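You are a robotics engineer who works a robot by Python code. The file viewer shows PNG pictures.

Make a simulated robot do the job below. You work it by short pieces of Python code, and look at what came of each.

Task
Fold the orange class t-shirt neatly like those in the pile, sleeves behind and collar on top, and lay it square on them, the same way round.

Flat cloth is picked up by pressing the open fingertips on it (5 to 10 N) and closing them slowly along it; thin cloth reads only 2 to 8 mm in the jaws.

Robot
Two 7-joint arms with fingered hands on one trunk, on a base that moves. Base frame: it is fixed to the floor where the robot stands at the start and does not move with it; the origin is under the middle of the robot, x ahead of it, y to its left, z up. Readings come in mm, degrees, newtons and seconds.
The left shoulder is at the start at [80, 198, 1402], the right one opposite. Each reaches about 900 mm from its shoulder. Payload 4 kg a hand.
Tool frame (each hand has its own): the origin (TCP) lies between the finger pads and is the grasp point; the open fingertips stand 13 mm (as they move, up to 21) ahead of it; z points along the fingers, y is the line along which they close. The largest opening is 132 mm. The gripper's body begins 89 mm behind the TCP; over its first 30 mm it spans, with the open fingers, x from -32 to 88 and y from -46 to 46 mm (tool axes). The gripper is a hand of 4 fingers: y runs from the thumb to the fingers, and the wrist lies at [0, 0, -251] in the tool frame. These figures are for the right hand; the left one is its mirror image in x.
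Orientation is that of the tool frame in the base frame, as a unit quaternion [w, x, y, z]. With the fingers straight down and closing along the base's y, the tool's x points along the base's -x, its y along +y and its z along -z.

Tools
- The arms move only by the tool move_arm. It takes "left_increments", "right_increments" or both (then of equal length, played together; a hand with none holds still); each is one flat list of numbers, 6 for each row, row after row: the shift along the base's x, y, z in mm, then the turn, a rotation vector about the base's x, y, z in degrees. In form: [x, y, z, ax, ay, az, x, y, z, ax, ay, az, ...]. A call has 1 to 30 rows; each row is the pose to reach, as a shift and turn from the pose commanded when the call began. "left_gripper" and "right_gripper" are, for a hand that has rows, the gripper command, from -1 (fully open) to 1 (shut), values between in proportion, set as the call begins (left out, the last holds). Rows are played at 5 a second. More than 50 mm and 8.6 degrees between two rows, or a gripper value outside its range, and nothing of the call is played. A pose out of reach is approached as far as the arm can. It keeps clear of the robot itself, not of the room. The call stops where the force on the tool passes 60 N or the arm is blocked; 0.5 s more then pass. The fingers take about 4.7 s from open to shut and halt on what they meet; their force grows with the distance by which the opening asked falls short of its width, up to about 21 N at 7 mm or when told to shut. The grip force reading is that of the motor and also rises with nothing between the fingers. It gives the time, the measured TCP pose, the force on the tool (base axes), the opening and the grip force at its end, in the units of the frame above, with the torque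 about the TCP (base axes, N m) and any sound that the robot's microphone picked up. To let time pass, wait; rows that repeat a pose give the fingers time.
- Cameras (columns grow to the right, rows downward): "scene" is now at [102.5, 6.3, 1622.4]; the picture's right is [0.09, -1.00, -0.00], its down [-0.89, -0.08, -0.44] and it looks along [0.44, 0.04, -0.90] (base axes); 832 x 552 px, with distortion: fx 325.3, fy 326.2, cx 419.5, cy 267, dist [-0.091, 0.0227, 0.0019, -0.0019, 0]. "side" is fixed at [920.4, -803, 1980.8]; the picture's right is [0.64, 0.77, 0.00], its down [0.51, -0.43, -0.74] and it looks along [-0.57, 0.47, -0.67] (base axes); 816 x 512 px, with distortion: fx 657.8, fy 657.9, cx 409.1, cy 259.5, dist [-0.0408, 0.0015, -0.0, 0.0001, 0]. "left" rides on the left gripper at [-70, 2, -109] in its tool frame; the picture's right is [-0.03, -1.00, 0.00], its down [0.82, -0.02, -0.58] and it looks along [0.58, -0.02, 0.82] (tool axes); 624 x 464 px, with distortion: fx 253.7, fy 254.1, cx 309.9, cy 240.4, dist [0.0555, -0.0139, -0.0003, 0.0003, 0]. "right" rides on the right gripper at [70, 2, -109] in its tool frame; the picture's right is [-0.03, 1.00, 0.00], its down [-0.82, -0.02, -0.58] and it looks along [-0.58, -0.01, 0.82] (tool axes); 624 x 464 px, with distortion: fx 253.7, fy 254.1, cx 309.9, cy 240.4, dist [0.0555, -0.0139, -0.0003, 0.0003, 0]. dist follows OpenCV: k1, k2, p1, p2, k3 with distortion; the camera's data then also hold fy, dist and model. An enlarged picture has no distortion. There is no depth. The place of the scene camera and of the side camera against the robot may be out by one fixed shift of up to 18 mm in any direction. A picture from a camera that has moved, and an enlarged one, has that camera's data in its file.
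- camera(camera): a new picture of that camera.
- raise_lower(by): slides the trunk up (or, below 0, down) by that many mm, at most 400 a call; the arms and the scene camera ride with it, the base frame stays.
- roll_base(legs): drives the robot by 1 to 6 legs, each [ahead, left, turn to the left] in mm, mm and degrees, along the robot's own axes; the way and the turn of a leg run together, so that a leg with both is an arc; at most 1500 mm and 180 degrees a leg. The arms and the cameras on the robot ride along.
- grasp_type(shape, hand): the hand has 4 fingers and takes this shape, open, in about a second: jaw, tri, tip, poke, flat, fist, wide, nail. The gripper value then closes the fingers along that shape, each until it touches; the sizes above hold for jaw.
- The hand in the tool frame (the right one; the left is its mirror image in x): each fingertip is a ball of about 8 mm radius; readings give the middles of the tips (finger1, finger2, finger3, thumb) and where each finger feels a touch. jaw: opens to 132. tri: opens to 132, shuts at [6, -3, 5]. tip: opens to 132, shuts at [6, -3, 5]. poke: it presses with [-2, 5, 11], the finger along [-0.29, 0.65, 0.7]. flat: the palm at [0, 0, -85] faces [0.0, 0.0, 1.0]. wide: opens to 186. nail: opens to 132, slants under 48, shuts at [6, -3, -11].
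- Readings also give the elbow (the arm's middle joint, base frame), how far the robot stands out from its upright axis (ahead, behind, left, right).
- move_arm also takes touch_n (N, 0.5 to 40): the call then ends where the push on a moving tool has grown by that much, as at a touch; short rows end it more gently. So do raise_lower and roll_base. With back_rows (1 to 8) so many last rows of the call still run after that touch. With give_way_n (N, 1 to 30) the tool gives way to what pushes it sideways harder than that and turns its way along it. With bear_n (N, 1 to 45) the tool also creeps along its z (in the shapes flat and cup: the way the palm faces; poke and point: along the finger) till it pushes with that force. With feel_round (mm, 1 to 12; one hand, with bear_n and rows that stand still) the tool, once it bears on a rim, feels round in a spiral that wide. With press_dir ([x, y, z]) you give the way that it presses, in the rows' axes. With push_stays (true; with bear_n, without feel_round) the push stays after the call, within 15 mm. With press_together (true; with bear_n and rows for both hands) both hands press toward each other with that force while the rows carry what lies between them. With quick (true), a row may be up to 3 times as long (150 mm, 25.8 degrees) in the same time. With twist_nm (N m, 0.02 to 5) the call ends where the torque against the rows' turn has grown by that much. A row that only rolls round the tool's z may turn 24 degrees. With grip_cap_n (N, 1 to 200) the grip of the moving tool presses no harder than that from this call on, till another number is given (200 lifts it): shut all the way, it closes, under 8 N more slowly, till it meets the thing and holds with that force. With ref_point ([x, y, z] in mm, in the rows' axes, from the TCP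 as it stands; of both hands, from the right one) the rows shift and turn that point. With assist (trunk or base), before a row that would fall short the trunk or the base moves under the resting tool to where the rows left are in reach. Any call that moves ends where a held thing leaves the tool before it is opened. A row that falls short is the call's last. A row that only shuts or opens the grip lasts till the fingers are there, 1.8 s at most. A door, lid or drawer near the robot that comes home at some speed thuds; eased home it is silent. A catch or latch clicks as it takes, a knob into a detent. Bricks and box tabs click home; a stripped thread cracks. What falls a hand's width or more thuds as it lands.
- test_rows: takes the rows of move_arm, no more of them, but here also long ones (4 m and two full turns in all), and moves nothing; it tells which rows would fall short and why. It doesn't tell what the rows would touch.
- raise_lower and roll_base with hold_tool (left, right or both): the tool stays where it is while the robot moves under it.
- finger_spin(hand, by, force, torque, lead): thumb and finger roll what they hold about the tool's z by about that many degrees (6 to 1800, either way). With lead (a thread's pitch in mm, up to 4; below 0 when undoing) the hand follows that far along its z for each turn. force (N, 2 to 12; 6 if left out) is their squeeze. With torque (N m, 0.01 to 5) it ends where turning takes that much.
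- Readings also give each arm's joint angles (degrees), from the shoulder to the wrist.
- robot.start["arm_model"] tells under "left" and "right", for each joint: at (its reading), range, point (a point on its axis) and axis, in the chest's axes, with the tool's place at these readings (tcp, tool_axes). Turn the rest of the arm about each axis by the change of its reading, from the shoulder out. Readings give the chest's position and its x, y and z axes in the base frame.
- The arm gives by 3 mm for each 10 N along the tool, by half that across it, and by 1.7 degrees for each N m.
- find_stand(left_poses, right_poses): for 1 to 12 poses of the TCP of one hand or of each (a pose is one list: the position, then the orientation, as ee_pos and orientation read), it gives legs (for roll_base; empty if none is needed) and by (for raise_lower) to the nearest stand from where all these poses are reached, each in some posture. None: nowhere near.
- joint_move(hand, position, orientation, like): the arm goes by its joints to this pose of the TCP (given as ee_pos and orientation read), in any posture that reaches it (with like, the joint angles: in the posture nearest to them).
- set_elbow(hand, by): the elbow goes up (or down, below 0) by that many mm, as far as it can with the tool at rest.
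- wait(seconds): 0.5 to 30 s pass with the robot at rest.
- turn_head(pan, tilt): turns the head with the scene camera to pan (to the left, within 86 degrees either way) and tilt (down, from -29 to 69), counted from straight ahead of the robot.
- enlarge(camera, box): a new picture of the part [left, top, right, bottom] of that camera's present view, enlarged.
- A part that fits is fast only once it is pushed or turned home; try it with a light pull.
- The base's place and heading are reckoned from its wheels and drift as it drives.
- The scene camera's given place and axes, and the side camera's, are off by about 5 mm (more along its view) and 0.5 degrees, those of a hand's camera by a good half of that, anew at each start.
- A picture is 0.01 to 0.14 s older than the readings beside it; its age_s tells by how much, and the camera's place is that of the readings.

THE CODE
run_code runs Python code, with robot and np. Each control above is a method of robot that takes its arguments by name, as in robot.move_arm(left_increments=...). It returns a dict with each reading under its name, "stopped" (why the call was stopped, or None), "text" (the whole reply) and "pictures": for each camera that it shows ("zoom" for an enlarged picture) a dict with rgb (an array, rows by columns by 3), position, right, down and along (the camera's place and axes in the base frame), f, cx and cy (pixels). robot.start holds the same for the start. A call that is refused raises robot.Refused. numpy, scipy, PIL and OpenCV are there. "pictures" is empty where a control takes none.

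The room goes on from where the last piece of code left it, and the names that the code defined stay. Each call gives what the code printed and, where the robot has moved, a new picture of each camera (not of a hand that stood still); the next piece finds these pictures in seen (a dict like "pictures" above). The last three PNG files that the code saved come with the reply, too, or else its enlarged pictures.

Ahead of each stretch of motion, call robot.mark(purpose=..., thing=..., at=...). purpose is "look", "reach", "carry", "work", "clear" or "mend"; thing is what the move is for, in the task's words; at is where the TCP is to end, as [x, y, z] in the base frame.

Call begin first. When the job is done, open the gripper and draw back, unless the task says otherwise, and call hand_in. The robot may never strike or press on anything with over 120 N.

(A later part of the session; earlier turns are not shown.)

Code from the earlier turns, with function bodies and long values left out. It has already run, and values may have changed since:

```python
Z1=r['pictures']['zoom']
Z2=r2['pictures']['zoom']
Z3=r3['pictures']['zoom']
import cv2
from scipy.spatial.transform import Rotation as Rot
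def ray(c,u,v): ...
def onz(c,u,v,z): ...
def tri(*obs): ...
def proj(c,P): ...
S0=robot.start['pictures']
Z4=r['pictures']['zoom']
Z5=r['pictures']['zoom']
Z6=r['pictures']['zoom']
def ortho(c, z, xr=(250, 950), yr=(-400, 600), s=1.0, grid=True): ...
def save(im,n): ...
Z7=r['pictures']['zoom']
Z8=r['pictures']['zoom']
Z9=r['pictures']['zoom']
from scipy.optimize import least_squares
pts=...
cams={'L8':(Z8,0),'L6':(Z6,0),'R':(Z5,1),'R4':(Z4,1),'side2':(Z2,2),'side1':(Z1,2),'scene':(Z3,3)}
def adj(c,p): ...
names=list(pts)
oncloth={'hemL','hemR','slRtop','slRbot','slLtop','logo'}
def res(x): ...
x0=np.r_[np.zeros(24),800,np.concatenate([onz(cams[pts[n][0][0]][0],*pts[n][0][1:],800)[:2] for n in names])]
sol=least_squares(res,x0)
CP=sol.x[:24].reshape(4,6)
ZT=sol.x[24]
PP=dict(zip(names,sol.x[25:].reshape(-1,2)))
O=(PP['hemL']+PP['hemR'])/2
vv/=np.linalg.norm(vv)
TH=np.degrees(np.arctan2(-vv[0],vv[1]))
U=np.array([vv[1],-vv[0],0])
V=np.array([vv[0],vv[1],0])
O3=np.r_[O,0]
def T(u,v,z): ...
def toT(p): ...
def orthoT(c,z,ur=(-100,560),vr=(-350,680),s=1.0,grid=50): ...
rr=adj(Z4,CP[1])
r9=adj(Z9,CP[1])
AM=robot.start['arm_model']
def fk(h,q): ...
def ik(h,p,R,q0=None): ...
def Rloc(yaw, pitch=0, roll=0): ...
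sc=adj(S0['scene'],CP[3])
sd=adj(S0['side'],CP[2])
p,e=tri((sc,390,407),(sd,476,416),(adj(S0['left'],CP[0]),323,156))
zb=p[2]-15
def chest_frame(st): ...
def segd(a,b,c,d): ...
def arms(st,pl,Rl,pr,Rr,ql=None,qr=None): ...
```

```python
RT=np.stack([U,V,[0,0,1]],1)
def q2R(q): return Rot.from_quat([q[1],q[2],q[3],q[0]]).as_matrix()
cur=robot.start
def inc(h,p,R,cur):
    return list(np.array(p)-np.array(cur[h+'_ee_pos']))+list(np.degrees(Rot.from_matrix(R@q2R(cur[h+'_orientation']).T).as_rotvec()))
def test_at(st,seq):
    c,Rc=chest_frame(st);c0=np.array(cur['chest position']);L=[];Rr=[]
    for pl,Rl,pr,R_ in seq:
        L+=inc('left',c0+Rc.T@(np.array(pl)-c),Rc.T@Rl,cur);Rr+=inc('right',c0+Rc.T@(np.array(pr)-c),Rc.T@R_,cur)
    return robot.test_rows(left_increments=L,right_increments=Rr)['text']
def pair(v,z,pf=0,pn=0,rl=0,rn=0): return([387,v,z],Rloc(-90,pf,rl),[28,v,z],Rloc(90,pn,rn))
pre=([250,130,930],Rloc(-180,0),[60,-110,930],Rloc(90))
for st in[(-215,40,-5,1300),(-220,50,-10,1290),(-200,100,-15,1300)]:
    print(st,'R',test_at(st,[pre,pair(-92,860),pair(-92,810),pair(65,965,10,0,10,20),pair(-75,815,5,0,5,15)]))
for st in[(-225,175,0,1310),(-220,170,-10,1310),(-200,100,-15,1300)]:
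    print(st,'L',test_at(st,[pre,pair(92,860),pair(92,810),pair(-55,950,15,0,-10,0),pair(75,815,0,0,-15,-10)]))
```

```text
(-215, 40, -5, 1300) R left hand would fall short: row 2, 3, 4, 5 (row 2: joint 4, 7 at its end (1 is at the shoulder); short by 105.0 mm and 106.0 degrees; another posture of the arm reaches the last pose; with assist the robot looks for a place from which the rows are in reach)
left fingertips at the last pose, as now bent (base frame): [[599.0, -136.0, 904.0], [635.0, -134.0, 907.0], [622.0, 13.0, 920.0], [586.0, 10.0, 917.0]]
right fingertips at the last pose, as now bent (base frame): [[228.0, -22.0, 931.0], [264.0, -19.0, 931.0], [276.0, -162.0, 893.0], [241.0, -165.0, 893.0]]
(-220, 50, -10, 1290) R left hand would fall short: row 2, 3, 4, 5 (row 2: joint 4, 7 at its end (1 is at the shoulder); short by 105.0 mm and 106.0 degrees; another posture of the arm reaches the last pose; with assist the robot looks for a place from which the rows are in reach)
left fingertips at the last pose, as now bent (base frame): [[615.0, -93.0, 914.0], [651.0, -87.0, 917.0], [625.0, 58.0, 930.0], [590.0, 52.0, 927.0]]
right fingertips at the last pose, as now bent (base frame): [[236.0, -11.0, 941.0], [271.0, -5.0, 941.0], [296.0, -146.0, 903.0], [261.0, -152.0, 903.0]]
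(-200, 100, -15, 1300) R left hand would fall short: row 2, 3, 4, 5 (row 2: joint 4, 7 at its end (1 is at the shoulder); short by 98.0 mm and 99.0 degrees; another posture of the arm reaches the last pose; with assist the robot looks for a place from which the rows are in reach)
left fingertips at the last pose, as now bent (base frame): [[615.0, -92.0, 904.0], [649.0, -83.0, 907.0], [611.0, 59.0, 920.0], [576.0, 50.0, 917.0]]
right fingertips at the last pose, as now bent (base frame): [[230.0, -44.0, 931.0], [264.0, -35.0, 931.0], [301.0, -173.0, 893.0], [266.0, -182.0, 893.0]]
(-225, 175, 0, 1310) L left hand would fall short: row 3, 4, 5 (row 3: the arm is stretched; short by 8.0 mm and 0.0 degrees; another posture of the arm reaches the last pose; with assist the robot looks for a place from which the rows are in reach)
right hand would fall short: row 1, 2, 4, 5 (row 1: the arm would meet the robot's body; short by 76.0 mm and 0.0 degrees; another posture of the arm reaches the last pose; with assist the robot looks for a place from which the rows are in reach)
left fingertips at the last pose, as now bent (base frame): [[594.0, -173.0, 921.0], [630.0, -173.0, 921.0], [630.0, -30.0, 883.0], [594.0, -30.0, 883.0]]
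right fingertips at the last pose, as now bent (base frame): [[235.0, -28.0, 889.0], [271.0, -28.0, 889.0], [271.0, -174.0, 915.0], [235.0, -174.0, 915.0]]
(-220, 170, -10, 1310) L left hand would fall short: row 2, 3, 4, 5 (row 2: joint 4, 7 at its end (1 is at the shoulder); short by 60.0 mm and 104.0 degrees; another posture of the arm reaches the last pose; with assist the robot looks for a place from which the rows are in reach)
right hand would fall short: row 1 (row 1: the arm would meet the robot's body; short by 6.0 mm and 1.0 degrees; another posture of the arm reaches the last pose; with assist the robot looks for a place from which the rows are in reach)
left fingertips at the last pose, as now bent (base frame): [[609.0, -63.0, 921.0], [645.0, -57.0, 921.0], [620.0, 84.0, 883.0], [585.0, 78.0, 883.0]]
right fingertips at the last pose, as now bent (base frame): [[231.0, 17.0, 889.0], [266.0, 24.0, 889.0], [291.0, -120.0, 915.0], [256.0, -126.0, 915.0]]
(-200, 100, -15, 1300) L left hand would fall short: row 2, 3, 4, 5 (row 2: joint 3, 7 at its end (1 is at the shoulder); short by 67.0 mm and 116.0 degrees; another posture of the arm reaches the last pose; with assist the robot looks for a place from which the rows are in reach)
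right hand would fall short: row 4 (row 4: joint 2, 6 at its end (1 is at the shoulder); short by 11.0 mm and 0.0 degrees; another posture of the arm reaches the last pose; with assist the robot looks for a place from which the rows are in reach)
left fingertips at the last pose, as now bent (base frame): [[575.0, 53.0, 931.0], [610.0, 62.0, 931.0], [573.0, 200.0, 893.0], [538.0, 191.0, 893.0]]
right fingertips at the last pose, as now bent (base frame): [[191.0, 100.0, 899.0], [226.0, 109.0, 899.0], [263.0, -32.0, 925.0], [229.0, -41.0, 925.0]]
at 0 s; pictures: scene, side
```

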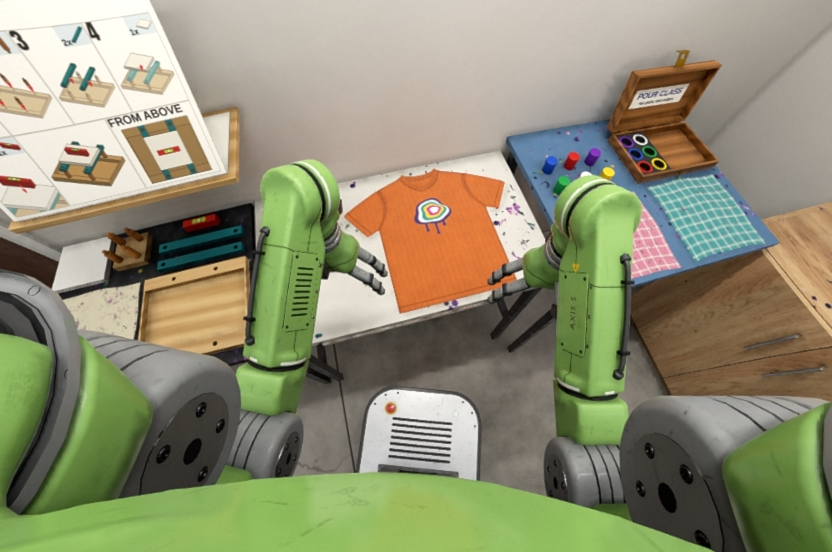

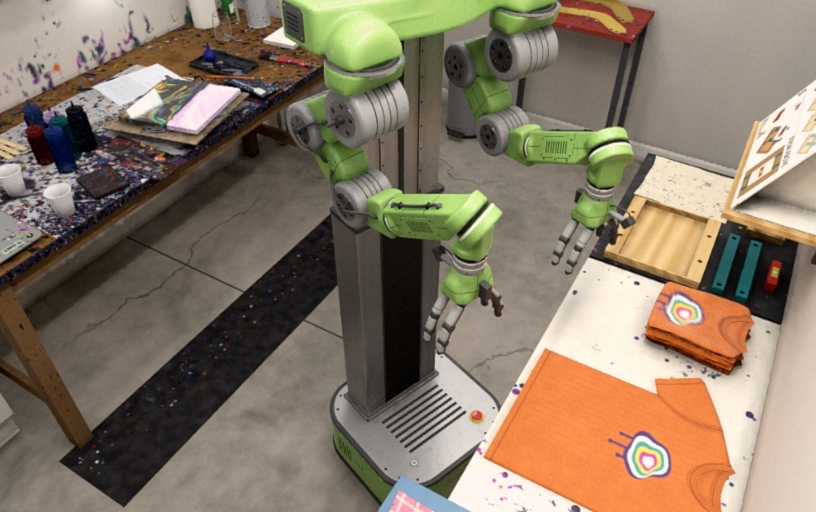

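```python
def unwrap(rows):
    rows=np.array(rows,float).reshape(-1,6);prev=np.zeros(3)
    for r in rows:
        w=r[3:];n=np.linalg.norm(w)
        if n>1e-6:
            alt=w-360*w/n
            if np.linalg.norm(alt-prev)<np.linalg.norm(w-prev): r[3:]=alt
        prev=r[3:].copy()
    return [float(x) for x in rows.ravel()]
def test_at(st,seq):
    c,Rc=chest_frame(st);c0=np.array(cur['chest position']);L=[];Rr=[]
    for pl,Rl,pr,R_ in seq:
        L+=inc('left',c0+Rc.T@(np.array(pl)-c),Rc.T@Rl,cur);Rr+=inc('right',c0+Rc.T@(np.array(pr)-c),Rc.T@R_,cur)
    t=robot.test_rows(left_increments=unwrap(L),right_increments=unwrap(Rr))['text']
    return '\n'.join(l for l in t.split('\n') if 'fingertips' not in l)
pre=([250,230,930],Rloc(-180,0),[100,-60,900],Rloc(90))
for st in[(-215,40,-5,1300),(-220,50,-10,1290),(-200,100,-15,1300),(-210,70,-15,1310)]:
    print(st,'R',test_at(st,[pre,pair(-92,860),pair(-92,810),pair(65,965,10,0,10,20),pair(-75,815,5,0,5,15)]))
for st in[(-215,175,0,1310),(-220,170,-10,1310),(-200,100,-15,1300),(-210,70,-15,1310)]:
    print(st,'L',test_at(st,[pre,pair(92,860),pair(92,810),pair(-55,950,15,0,-10,0),pair(75,815,0,0,-15,-10)]))
```

```text
(-215, 40, -5, 1300) R every row is in reach
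(-220, 50, -10, 1290) R every row is in reach
(-200, 100, -15, 1300) R every row is in reach
(-210, 70, -15, 1310) R left hand would fall short: row 1 (row 1: the arm would meet the robot's body; short by 47.0 mm and 43.0 degrees; another posture of the arm reaches the last pose; with assist the robot looks for a place from which the rows are in reach)
(-215, 175, 0, 1310) L right hand would fall short: row 1, 4 (row 1: the arm would meet the robot's body; short by 20.0 mm and 0.0 degrees; another posture of the arm reaches the last pose; with assist the robot looks for a place from which the rows are in reach)
(-220, 170, -10, 1310) L every row is in reach
(-200, 100, -15, 1300) L right hand would fall short: row 4 (row 4: joint 2, 6 at its end (1 is at the shoulder); short by 11.0 mm and 0.0 degrees; another posture of the arm reaches the last pose; with assist the robot looks for a place from which the rows are in reach)
(-210, 70, -15, 1310) L left hand would fall short: row 1, 2 (row 1: the arm would meet the robot's body; short by 47.0 mm and 43.0 degrees; another posture of the arm reaches the last pose; with assist the robot looks for a place from which the rows are in reach)
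at 0 s; pictures: scene, side
```

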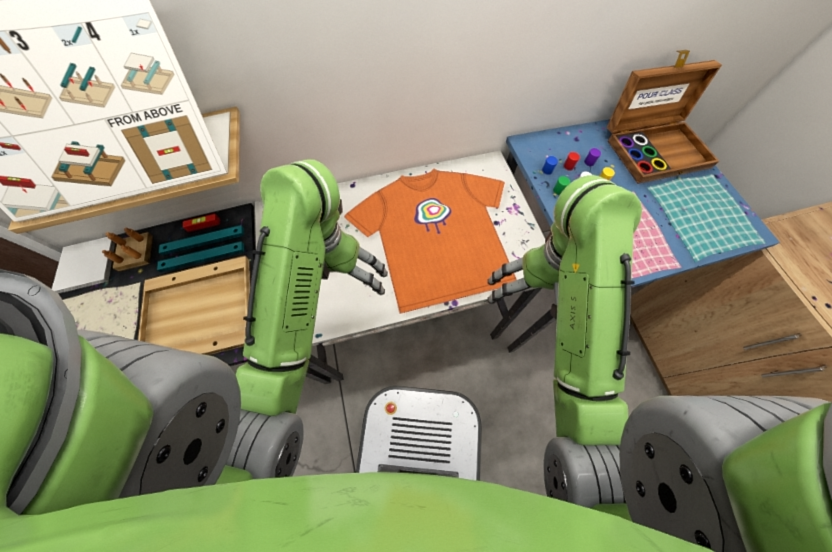

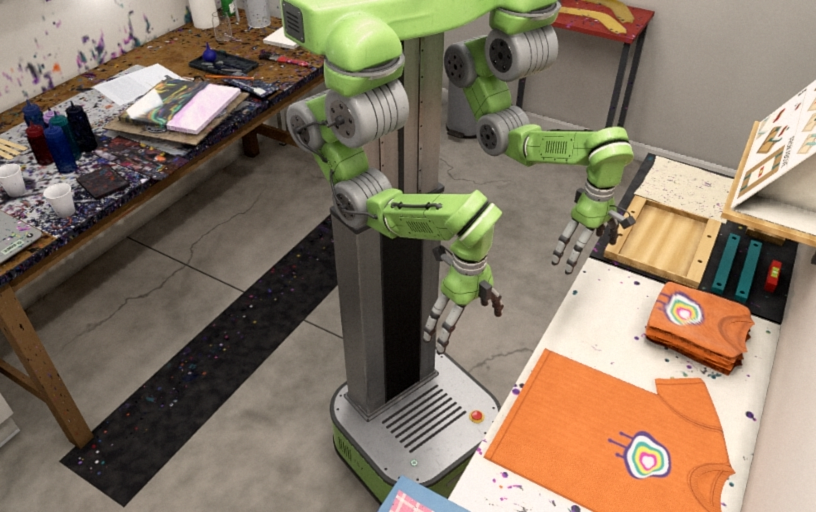

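```python
def go_base(u,v,hd,cur,**kw):
    x,y,h=cur['robot x, y, heading'];tg=T(u,v,0);th=TH+hd-h
    d=Rot.from_euler('z',-h-th/2,degrees=True).apply([tg[0]-x,tg[1]-y,0])
    k=np.sinc(np.radians(th)/2/np.pi)
    return robot.roll_base(legs=[[float(d[0]/k),float(d[1]/k),float(th)]],**kw)
robot.mark(purpose='reach',thing='orange t-shirt',at=[float(a) for a in T(387,-92,812)])
cur=go_base(-200,100,-15,cur);print(cur['stopped'],cur['robot x, y, heading'])
cur=robot.raise_lower(by=-100);print(cur['text'])
```

```text
None [194.3, -47.5, 4.8]
t: 4.0
left_ee_pos: [524.1, 158.6, 945.0]
left_orientation: [-0.002, -0.043, 0.999, 0.0]
left_contact_force: [-0.1, -0.1, 0.3]
left_ft_torque: [-0.1, 0.13, 0.32]
left_width: 131.8
left_finger_force: 0.1
left_shape: jaw
left_fingertips: [[-17.6, 74.4, 5.3], [18.3, 73.4, 5.0], [18.1, -74.6, 4.9], [-18.3, -74.3, 4.8]]
left_joint angles: [-4.4, -59.0, 91.1, 83.7, 112.8, 156.4, -152.7]
left_elbow: [234.0, 157.0, 1096.0]
right_ee_pos: [551.9, -198.6, 955.2]
right_orientation: [-0.001, -0.041, 0.999, 0.0]
right_contact_force: [-1.8, -0.5, 0.1]
right_ft_torque: [0.11, -0.33, -0.03]
right_width: 131.8
right_finger_force: 0.0
right_shape: jaw
right_fingertips: [[17.1, 74.6, 5.3], [-17.9, 74.0, 5.7], [-17.6, -73.9, 5.5], [18.5, -74.1, 4.4]]
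right_joint angles: [-3.5, -58.3, 90.6, 85.7, 105.6, 164.2, 19.0]
right_elbow: [268.0, -240.0, 1095.0]
trunk travel left (down, up): [-711.0, 129.0]
robot x, y, heading: [194.2, -47.5, 4.8]
stands out: [440.0, 280.0, 280.0, 280.0]
chest position: [195.4, -46.2, 1306.0]
chest axes: [[0.9966, 0.083, -0.0006], [-0.083, 0.9966, 0.0], [0.0006, 0.0001, 1.0]]
head pan, tilt: [5.0, 63.8]
at 4 s; pictures: scene, right, left, side
```

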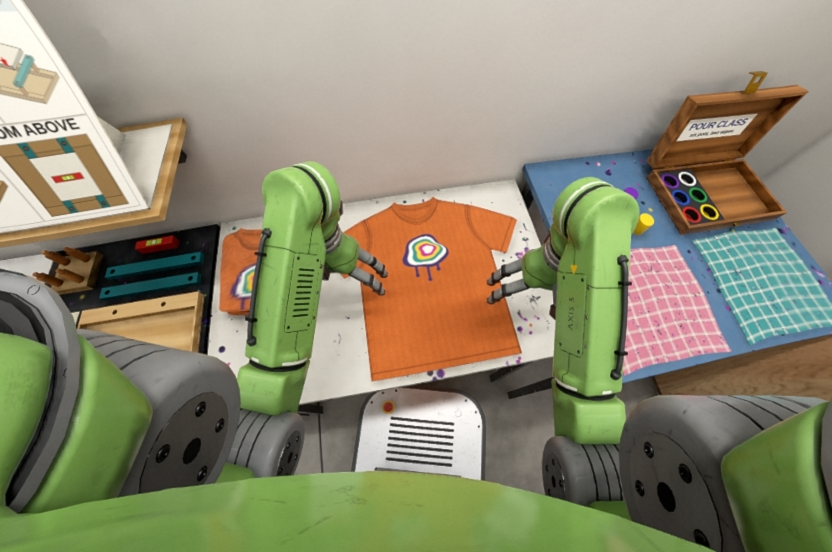

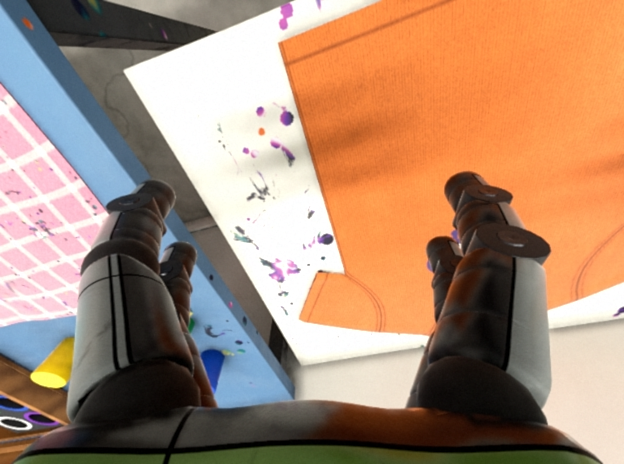

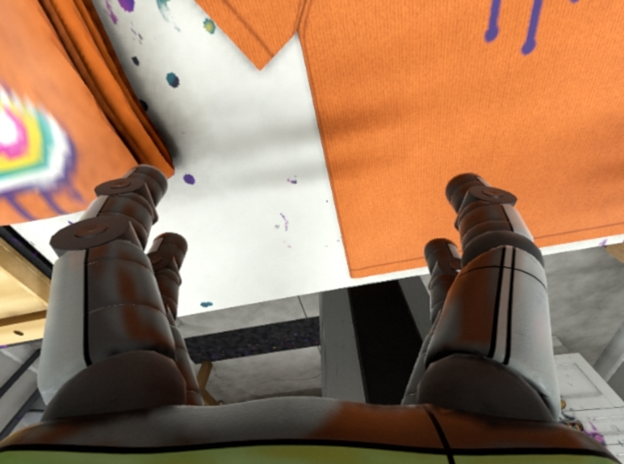

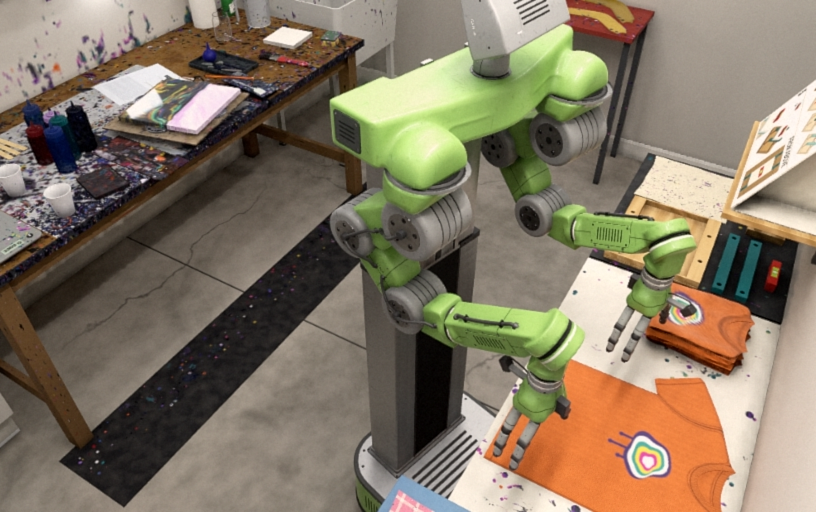

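```python
def cam(name,c=None):
    c=c if c is not None else seen[name]
    if name=='side':return adj(c,CP[2])
    if name=='scene':return adj(c,CP[3])
    return c
S1=dict(seen)
kw=dict(ur=(-60,500),vr=(-330,560),s=1.2)
z=robot.enlarge(camera='scene',box=[200,160,570,410])['pictures']['zoom']
save(orthoT(cam('scene',z),ZT+3,**kw),'a.png')
save(orthoT(adj(seen['right'],CP[1]),ZT+3,**kw),'b.png')
save(orthoT(adj(seen['left'],CP[0]),ZT+3,**kw),'c.png')
for nm,a,b in[('shelf front right',(164,219),(723,213)),('shelf back right',(186,119),(756,122))]:
    p,e=tri((cam('scene'),*a),(cam('side'),*b));print(nm,toT(p),e)
```

```text
shelf front right [ 252.9   430.21 1118.24] [3.9, 3.9]
shelf back right [ 228.8   286.57 1354.74] [55.2, 55.2]
at 4 s; pictures: a.png, b.png, c.png
```

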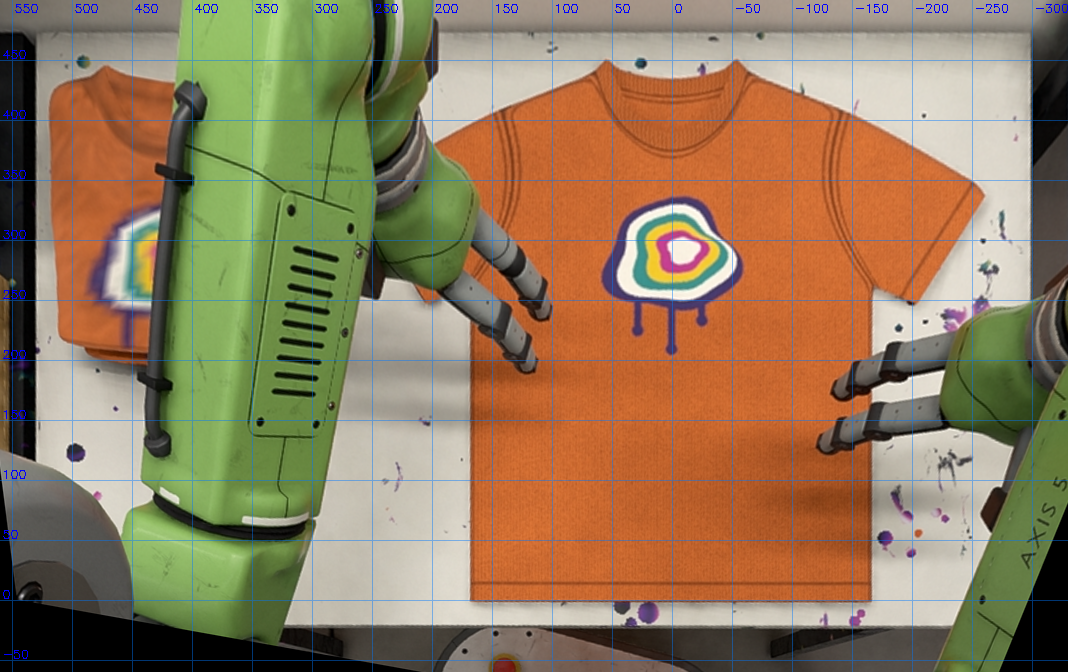

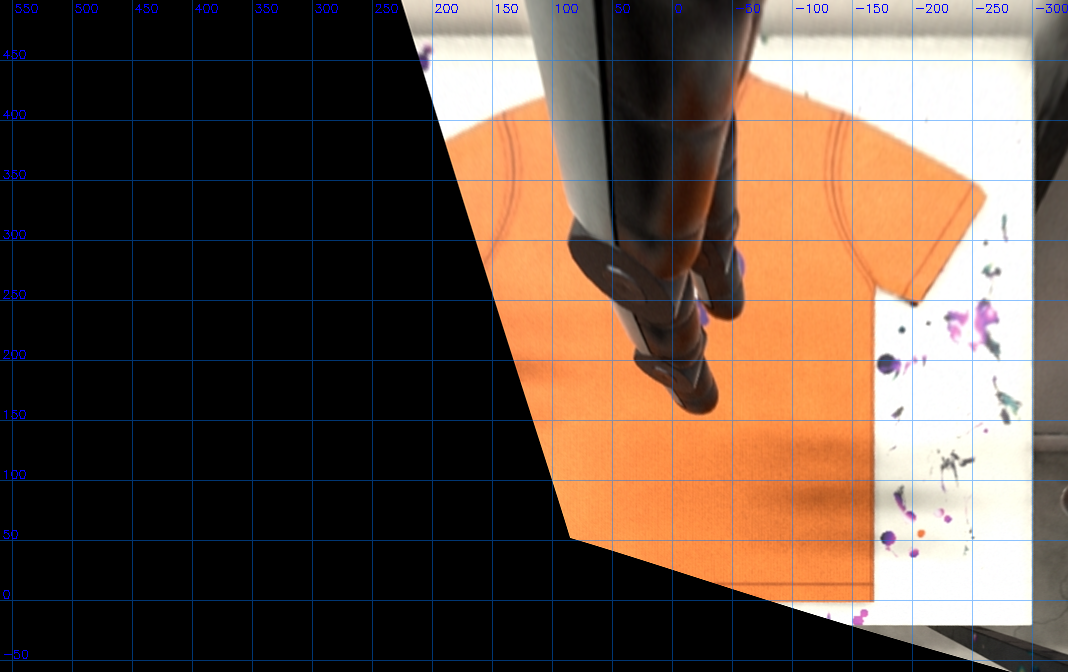

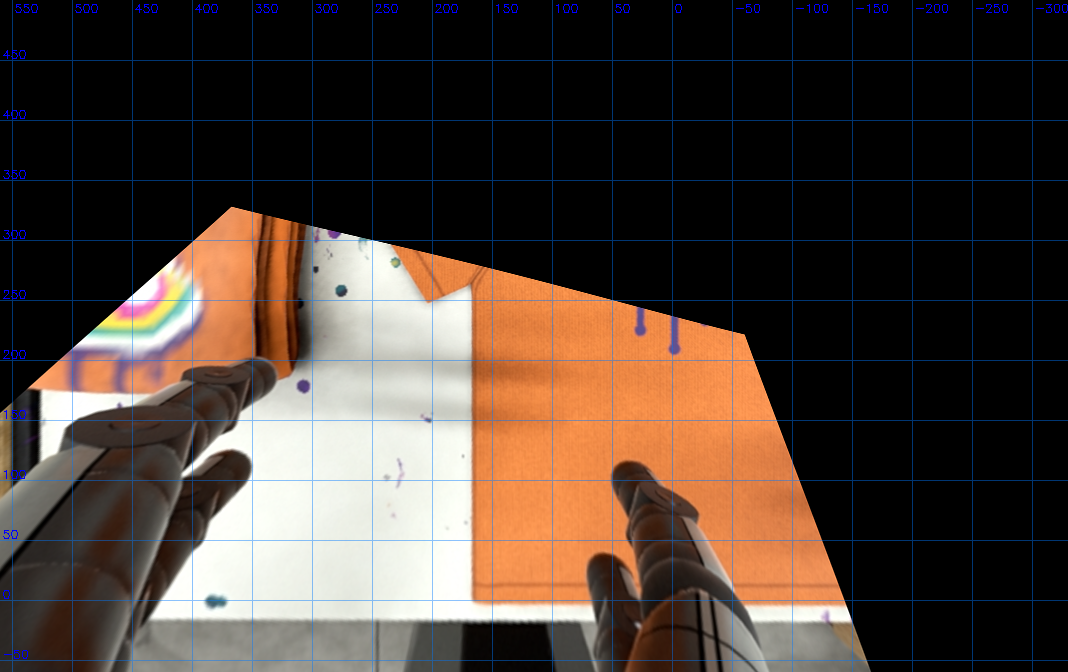

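```python
A1=robot.enlarge(camera='scene',box=[60,90,260,260])['pictures']['zoom']
A2=robot.enlarge(camera='side',box=[680,70,816,270])['pictures']['zoom']
im=cv2.resize(S0['scene']['rgb'][90:230,120:300],None,fx=4,fy=4,interpolation=cv2.INTER_CUBIC)
save(A1['rgb'],'a.png');save(A2['rgb'],'b.png');save(im,'c.png')
```

```text
at 4 s; pictures: a.png, b.png, c.png
```

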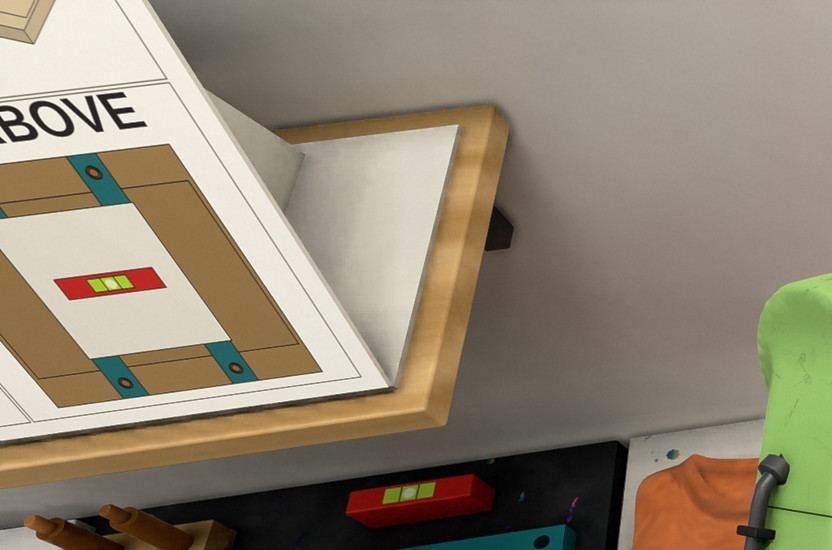

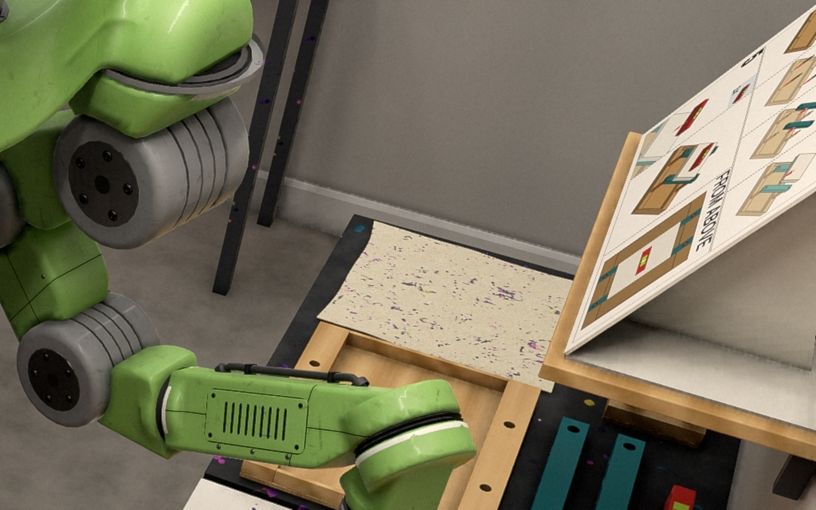

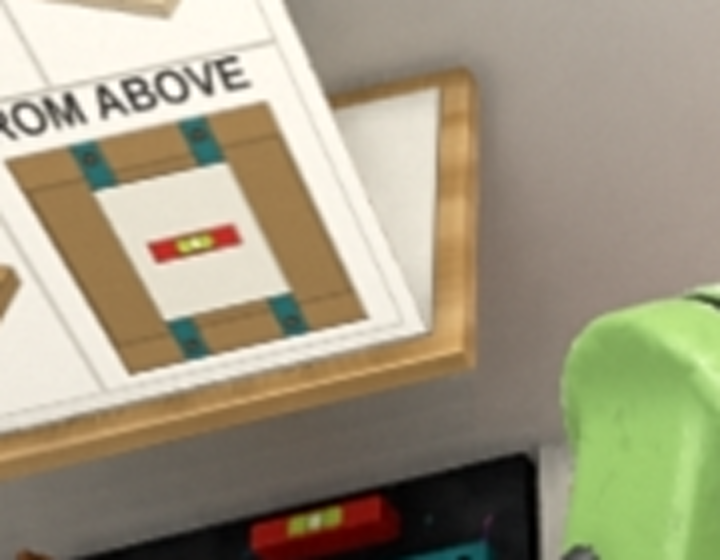

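```python
a1=cam('scene',A1);a2=cam('side',A2);s0=cam('scene',S0['scene'])
f=lambda u,v:(120+(u+.5)/4-.5,90+(v+.5)/4-.5)
for nm,obs in[('front top',[(a1,427,410),(a2,544,362),(s0,*f(466,349))]),('front bot',[(a1,446,425),(a2,540,378),(s0,*f(474,367))]),
 ('back top',[(a1,494,105),(s0,*f(471,69))]),('board corner',[(a1,393,386),(a2,566,352),(s0,*f(428,332))])]:
    p,e=tri(*obs);print(nm,toT(p),e)
# bracket against wall u=473
def onu(c,uu,vv,u):
    o,d=ray(c,uu,vv);t=(u-toT(o)[0])/(d@U);return toT(o+t*d)
print('back top',onu(a1,494,105,475),'back bot',onu(a1,509,125,475),'bracket',onu(a1,514,230,475),onu(a1,510,248,460))
```

```text
front top [ 251.76  426.77 1127.2 ] [1.3, 1.2, 1.2]
front bot [ 254.39  429.83 1110.37] [1.1, 0.5, 1.0]
back top [ 468.    423.72 1131.43] [0.7, 0.7]
board corner [ 265.38  443.42 1131.58] [0.6, 1.3, 0.7]
back top [ 475.    427.81 1127.51] back bot [ 475.    428.35 1113.54] bracket [ 475.    475.71 1036.66] [ 460.    477.08 1035.36]
at 4 s; pictures: none, as the robot has not moved
```

```python
from scipy.spatial.transform import Slerp
CMD={h:(np.array(cur[h+'_ee_pos']),q2R(cur[h+'_orientation'])) for h in('left','right')}
def W(p,R): return (T(*p),RT@R)
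def plan(wl,wr,step=35,ang=8,base=None):
    # waypoints (table frame) for each hand, same count; returns row lists
    base=base or CMD;ws={'left':wl,'right':wr};hs=[h for h in ws if ws[h]]
    prev={h:base[h] for h in hs};rows={h:[] for h in hs}
    for i in range(len(ws[hs[0]])):
        tg={h:W(*ws[h][i]) for h in hs};st=step[i] if np.ndim(step) else step
        dw={h:Rot.from_matrix(tg[h][1]@prev[h][1].T).as_rotvec() for h in hs}
        n=max(1,*[int(np.ceil(max(np.linalg.norm(tg[h][0]-prev[h][0])/st,np.degrees(np.linalg.norm(dw[h]))/ang)-1e-6)) for h in hs])
        for k in range(1,n+1):
            for h in hs:
                p=prev[h][0]+(tg[h][0]-prev[h][0])*k/n;R=Rot.from_rotvec(dw[h]*k/n).as_matrix()@prev[h][1]
                rows[h]+=list(p-base[h][0])+list(np.degrees(Rot.from_matrix(R@base[h][1].T).as_rotvec()))
        prev=tg
    return {h+'_increments':unwrap(rows[h]) for h in hs},prev
def show(r):
    print('t',r['t'],'stopped',r['stopped'])
    for h in('left','right'):
        print(h,toT(r[h+'_ee_pos']),'F',RT.T@np.array(r[h+'_contact_force']),'w',r[h+'_width'],'g',r[h+'_finger_force'],r[h+'_fingertips'],r[h+'_joint angles'])
    print('chest',toT(r['chest position']),r['text'].split('\n')[0] if not r['text'].startswith('t:') else '')
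def test(wl,wr,**k):
    rows,_=plan(wl,wr,**k);t=robot.test_rows(**rows)['text'];n=len(list(rows.values())[0])//6
    print(n,'rows:','\n'.join(l for l in t.split('\n') if 'fingertips' not in l));return 'every row' in t
def mv(wl,wr,step=35,ang=8,**kw):
    global cur
    rows,end=plan(wl,wr,step,ang);cur=robot.move_arm(**rows,**kw)
    for h in end:
        if cur['stopped'] or 'bear_n' in kw or np.linalg.norm(end[h][0]-cur[h+'_ee_pos'])>4: CMD[h]=(np.array(cur[h+'_ee_pos']),q2R(cur[h+'_orientation']))
        else: CMD[h]=end[h]
    show(cur);return cur
g=lambda w:1-2*w/132
def mark(p,at,thing='orange t-shirt'): robot.mark(purpose=p,thing=thing,at=[float(a) for a in T(*at)])
wl=[([290,110,930],Rloc(170)),([372,-70,885],Rloc(250)),([387,-92,838],Rloc(270))]
wr=[([75,-135,915],Rloc(82)),([35,-100,870],Rloc(88)),([28,-92,838],Rloc(90))]
if test(wl,wr):
    mark('reach',[387,-92,838])
    mv(wl,wr,left_gripper=g(50),right_gripper=g(50))
```

```text
25 rows: every row is in reach
t 9.7 stopped None
left [386.47 -92.99 837.  ] F [ 0.13 -0.8   1.7 ] w 49.1 g 0.1 [[-18.1, 33.5, 6.4], [18.0, 32.5, 6.4], [18.6, -32.8, 5.4], [-18.7, -33.1, 4.3]] [-22.9, 45.5, 7.2, 39.8, 142.9, 113.1, 91.1]
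right [ 27.28 -92.57 837.5 ] F [-0.84  0.63  2.2 ] w 49.1 g 0.1 [[18.2, 33.2, 5.5], [-18.0, 33.1, 4.9], [-18.6, -33.4, 5.8], [18.4, -33.1, 4.4]] [-21.0, -52.3, 51.9, 108.1, 127.8, 137.6, 43.5]
chest [-198.81   98.75 1302.1 ]
at 10 s; pictures: scene, right, left, side
```

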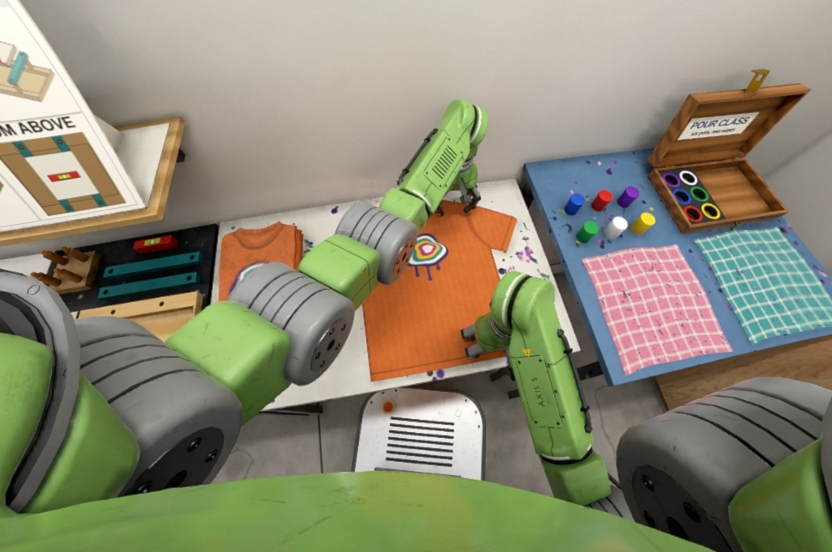

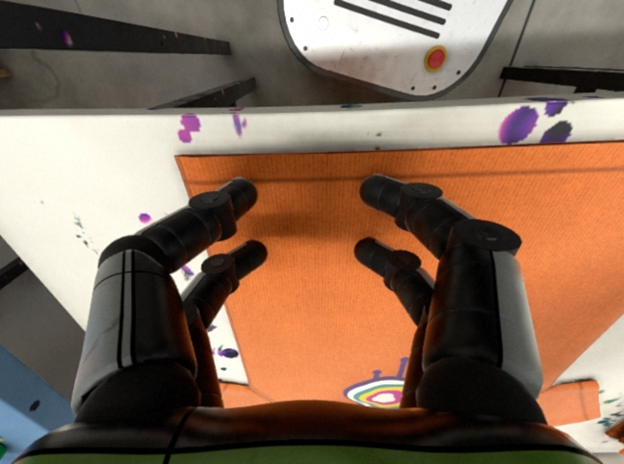

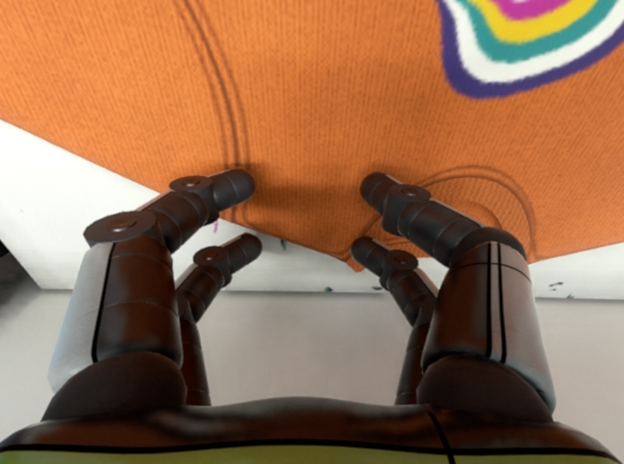

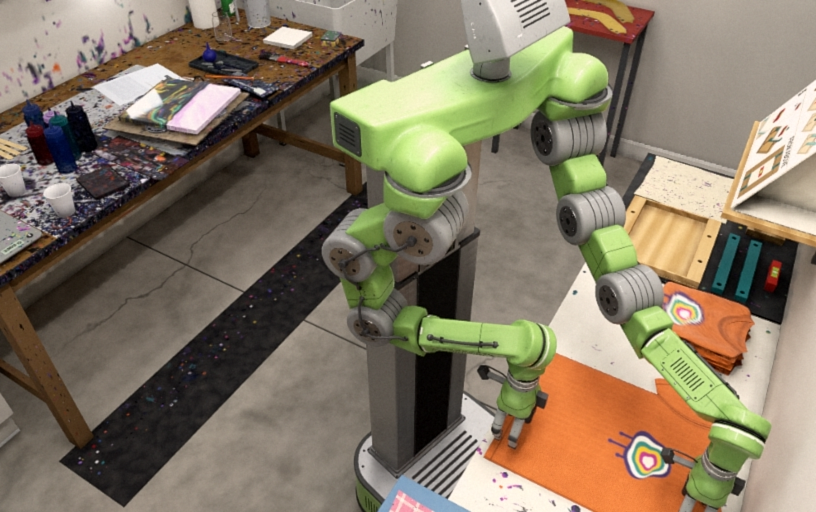

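```python
wl=[([387,-92,810],Rloc(270))];wr=[([28,-92,810],Rloc(90))]
test(wl,wr)
mark('reach',[387,-92,812])
mv([([387,-92,819],Rloc(270))],[([28,-92,819],Rloc(90))],step=10)
def still(n,hs=('left','right'),**kw):
    global cur
    cur=robot.move_arm(**{h+'_increments':[0.0]*6*n for h in hs},**kw)
    if 'bear_n' in kw:
        for h in hs: CMD[h]=(np.array(cur[h+'_ee_pos']),q2R(cur[h+'_orientation']))
    show(cur);return cur
still(6,bear_n=7);print(cur['text'])
```

```text
1 rows: every row is in reach
t 11.2 stopped None
left [386.66 -92.2  819.1 ] F [ 1.23 -0.13  2.2 ] w 49.1 g 0.0 [[-18.1, 33.5, 6.4], [18.0, 32.5, 6.4], [18.6, -32.8, 5.4], [-18.7, -33.1, 4.3]] [-22.9, 46.6, 6.4, 35.4, 145.8, 107.3, 94.0]
right [ 27.62 -91.63 818.8 ] F [-0.63  1.19 -1.3 ] w 49.1 g 0.1 [[18.2, 33.2, 5.5], [-18.0, 33.1, 4.9], [-18.6, -33.4, 5.8], [18.4, -33.1, 4.4]] [-21.3, -47.4, 43.4, 110.2, 129.6, 135.0, 45.6]
chest [-198.56   98.55 1303.9 ] 
t 12.9 stopped None
left [386.44 -91.91 815.3 ] F [0.18 0.79 6.9 ] w 49.5 g 0.1 [[-17.5, 33.2, 5.9], [18.2, 32.9, 4.9], [18.6, -32.8, 5.4], [-18.7, -33.1, 4.3]] [-22.8, 47.5, 5.2, 34.5, 146.7, 105.6, 94.7]
right [ 27.66 -91.54 815.7 ] F [-1.32  0.17  8.1 ] w 49.5 g 0.1 [[18.3, 32.3, 5.0], [-18.4, 32.3, 4.6], [-18.6, -33.4, 5.8], [18.4, -33.1, 4.4]] [-21.1, -46.8, 42.5, 110.1, 130.4, 134.0, 46.1]
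chest [-200.44   99.24 1304.  ] 
t: 12.9
left_ee_pos: [812.0, -24.0, 815.3]
left_orientation: [0.0, 0.985, 0.175, -0.001]
left_contact_force: [-0.1, 0.8, 6.9]
left_mean force: [0.58, 0.8, 4.04]
left_ft_torque: [-0.18, 0.11, 0.25]
left_width: 49.5
left_finger_force: 0.1
left_shape: jaw
left_fingertips: [[-17.5, 33.2, 5.9], [18.2, 32.9, 4.9], [18.6, -32.8, 5.4], [-18.7, -33.1, 4.3]]
left_joint angles: [-22.8, 47.5, 5.2, 34.5, 146.7, 105.6, 94.7]
left_elbow: [524.0, 71.0, 1118.0]
right_ee_pos: [475.1, -147.4, 815.7]
right_orientation: [0.001, -0.175, 0.985, 0.002]
right_contact_force: [-1.3, -0.3, 8.1]
right_mean force: [-0.98, 0.39, 5.66]
right_ft_torque: [-0.15, -0.12, 0.01]
right_width: 49.5
right_finger_force: 0.1
right_shape: jaw
right_fingertips: [[18.3, 32.3, 5.0], [-18.4, 32.3, 4.6], [-18.6, -33.4, 5.8], [18.4, -33.1, 4.4]]
right_joint angles: [-21.1, -46.8, 42.5, 110.1, 130.4, 134.0, 46.1]
right_elbow: [201.0, -280.0, 1019.0]
left joints allow a turn about the tool's z of: [270.0, -70.0]
right joints allow a turn about the tool's z of: [130.0, -230.0]
trunk travel left (down, up): [-716.0, 124.0]
robot x, y, heading: [194.2, -47.5, 4.8]
stands out: [660.0, 280.0, 290.0, 310.0]
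chest position: [195.2, -47.0, 1304.0]
chest axes: [[0.9966, 0.0829, -0.0004], [-0.0829, 0.9966, 0.0006], [0.0004, -0.0006, 1.0]]
head pan, tilt: [5.0, 63.8]
at 13 s; pictures: scene, right, left, side
```

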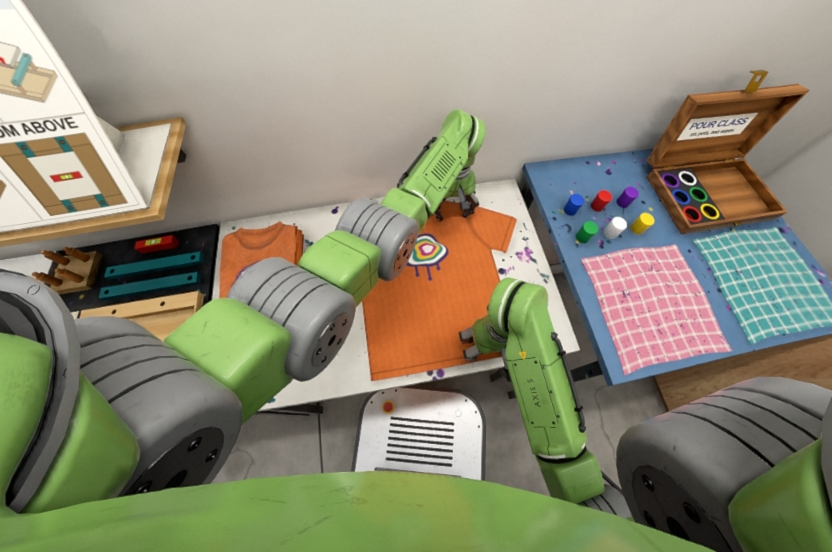

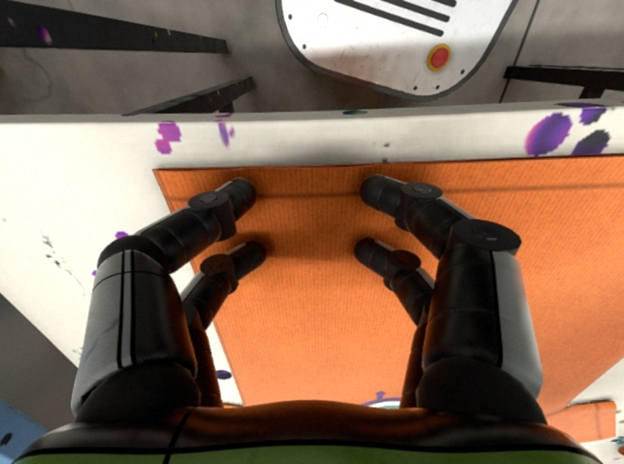

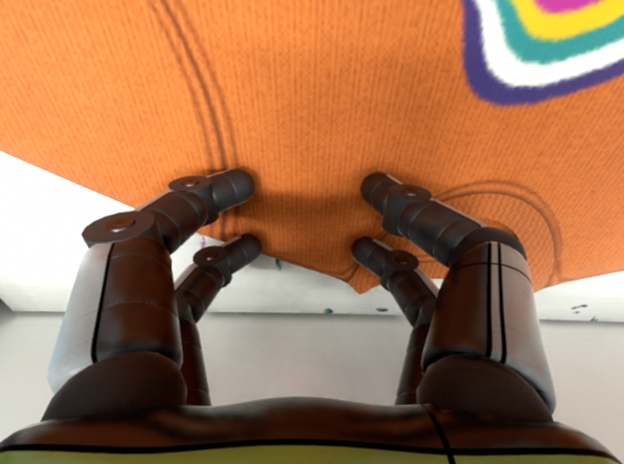

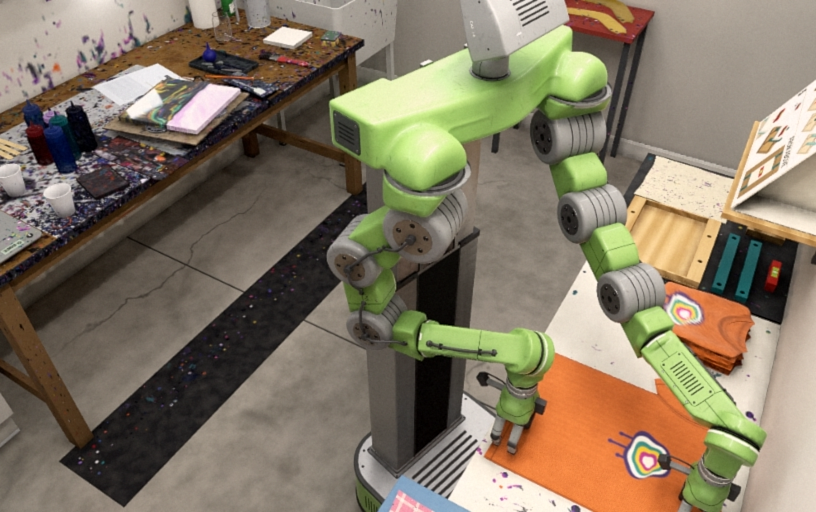

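```python
mark('work',[387,-92,815])
still(12,bear_n=7,left_gripper=1,right_gripper=1)
robot.enlarge(camera='right',box=[150,110,470,330]);robot.enlarge(camera='left',box=[150,110,470,330])
```

```text
t 17.9 stopped None
left [387.22 -92.41 816.3 ] F [-1.66  0.71  7.2 ] w 0.0 g 21.1 [[-17.6, 10.3, 5.2], [17.8, 8.8, 6.3], [18.7, -8.4, 6.5], [-17.6, -5.5, 6.5]] [-22.8, 47.8, 5.2, 34.3, 146.7, 105.7, 94.6]
right [ 28.21 -90.89 815.5 ] F [2.09 0.19 6.7 ] w 1.6 g 21.3 [[18.1, 10.8, 4.9], [-17.7, 6.7, 5.5], [-17.9, -10.5, 4.6], [18.1, -7.3, 5.0]] [-21.3, -46.8, 42.3, 110.3, 130.5, 133.8, 46.5]
chest [-199.81   99.22 1303.9 ]
at 18 s; pictures: scene, right, left, side, 041_zoom.png, 042_zoom.png
```

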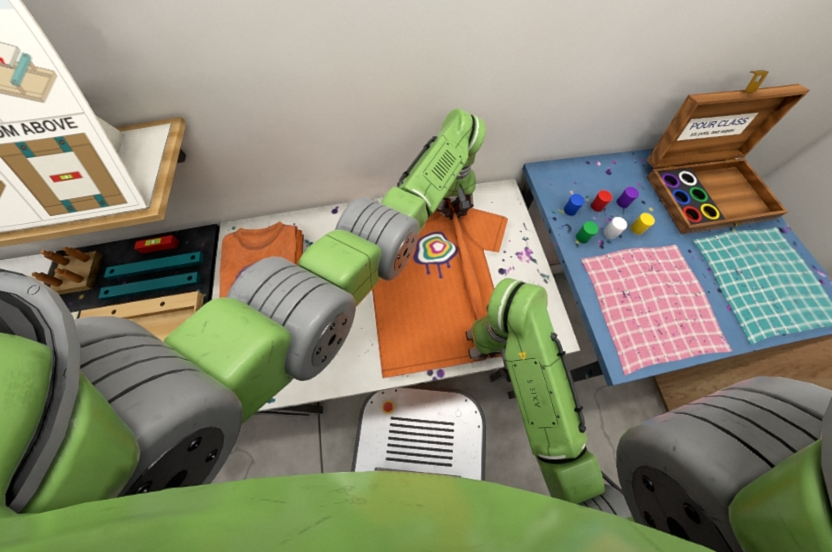

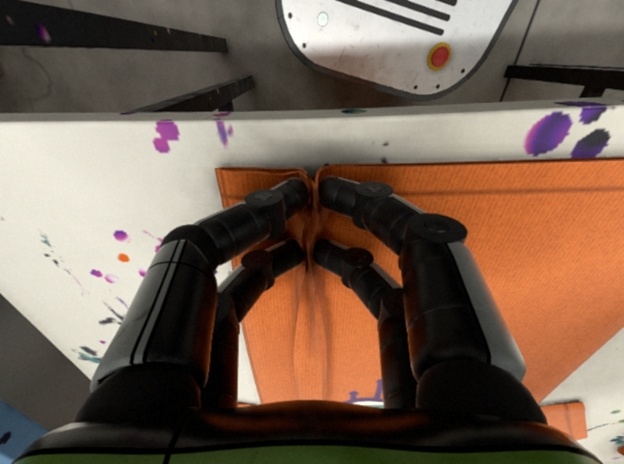

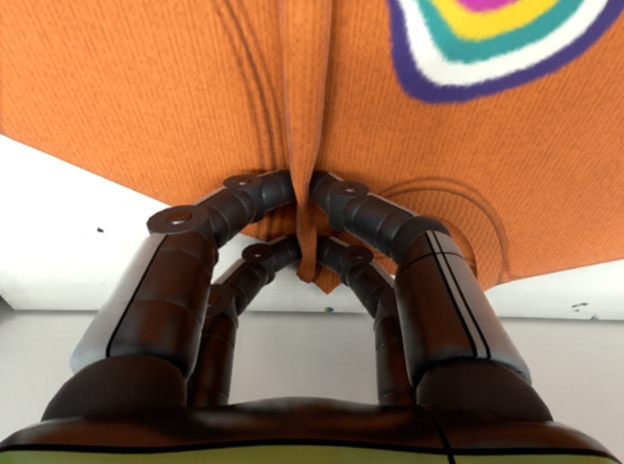

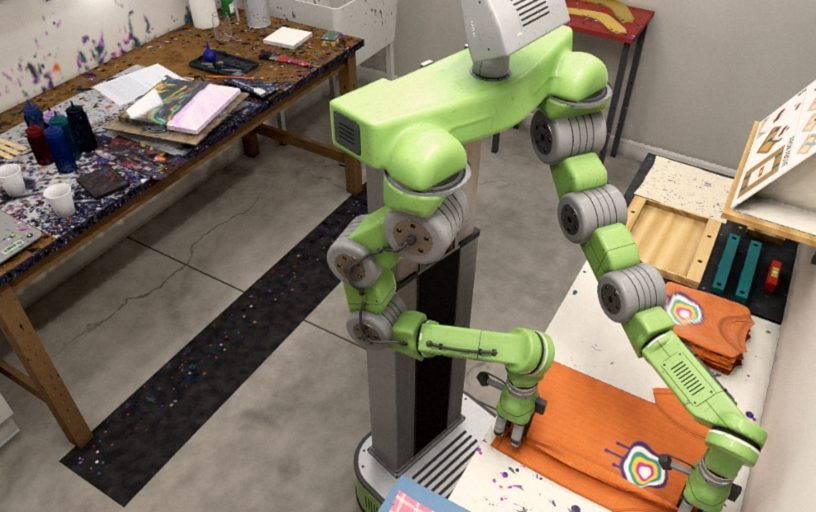

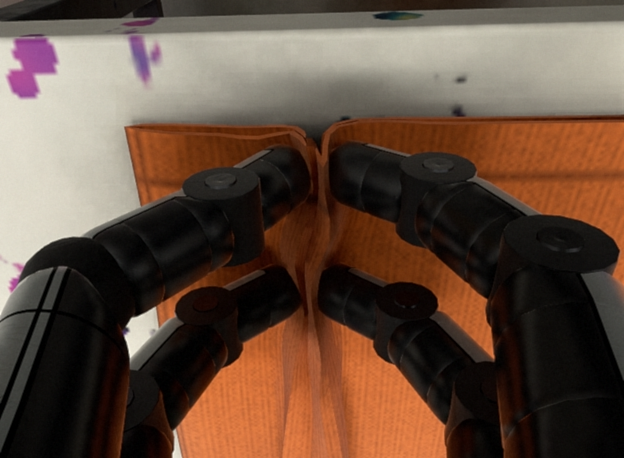

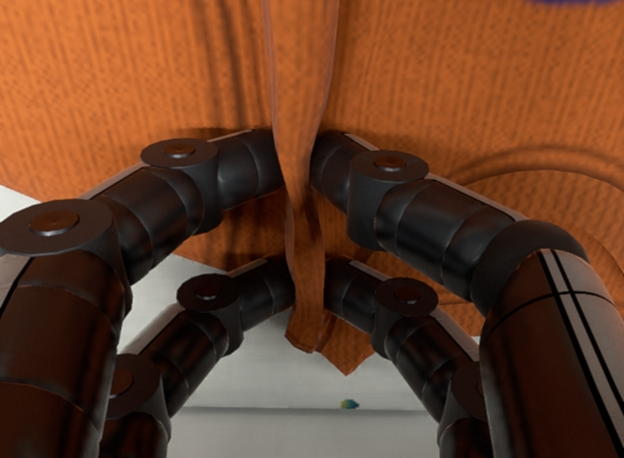

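```python
wl=[([388,-84,836],Rloc(270)),([389,50,972],Rloc(270,0,10))]
wr=[([27,-83,836],Rloc(90)),([27,50,972],Rloc(90,0,15))]
if test(wl,wr,step=[10,18]):
    mark('work',[389,50,972])
    mv(wl,wr,step=[10,18])
    robot.enlarge(camera='side',box=[470,300,790,512])
```

```text
14 rows: every row is in reach
t 21.3 stopped None
left [387.92  50.41 969.8 ] F [-0.21 -0.56  0.3 ] w 0.0 g 20.8 [[-17.6, 10.3, 5.2], [17.8, 8.8, 6.3], [18.7, -8.4, 6.5], [-19.2, -6.1, 6.1]] [-14.3, 20.4, 53.2, 38.5, 101.0, 158.6, 46.4]
right [ 26.57  48.74 968.  ] F [-0.69  0.15 -2.4 ] w 1.2 g 21.1 [[18.1, 10.8, 4.9], [-17.7, 6.7, 5.5], [-17.2, -10.3, 4.4], [18.2, -6.0, 5.0]] [-40.9, -54.3, 74.1, 105.8, 120.4, 164.8, 48.6]
chest [-198.65   98.9  1306.7 ]
at 21 s; pictures: scene, right, left, side, 046_zoom.png
```

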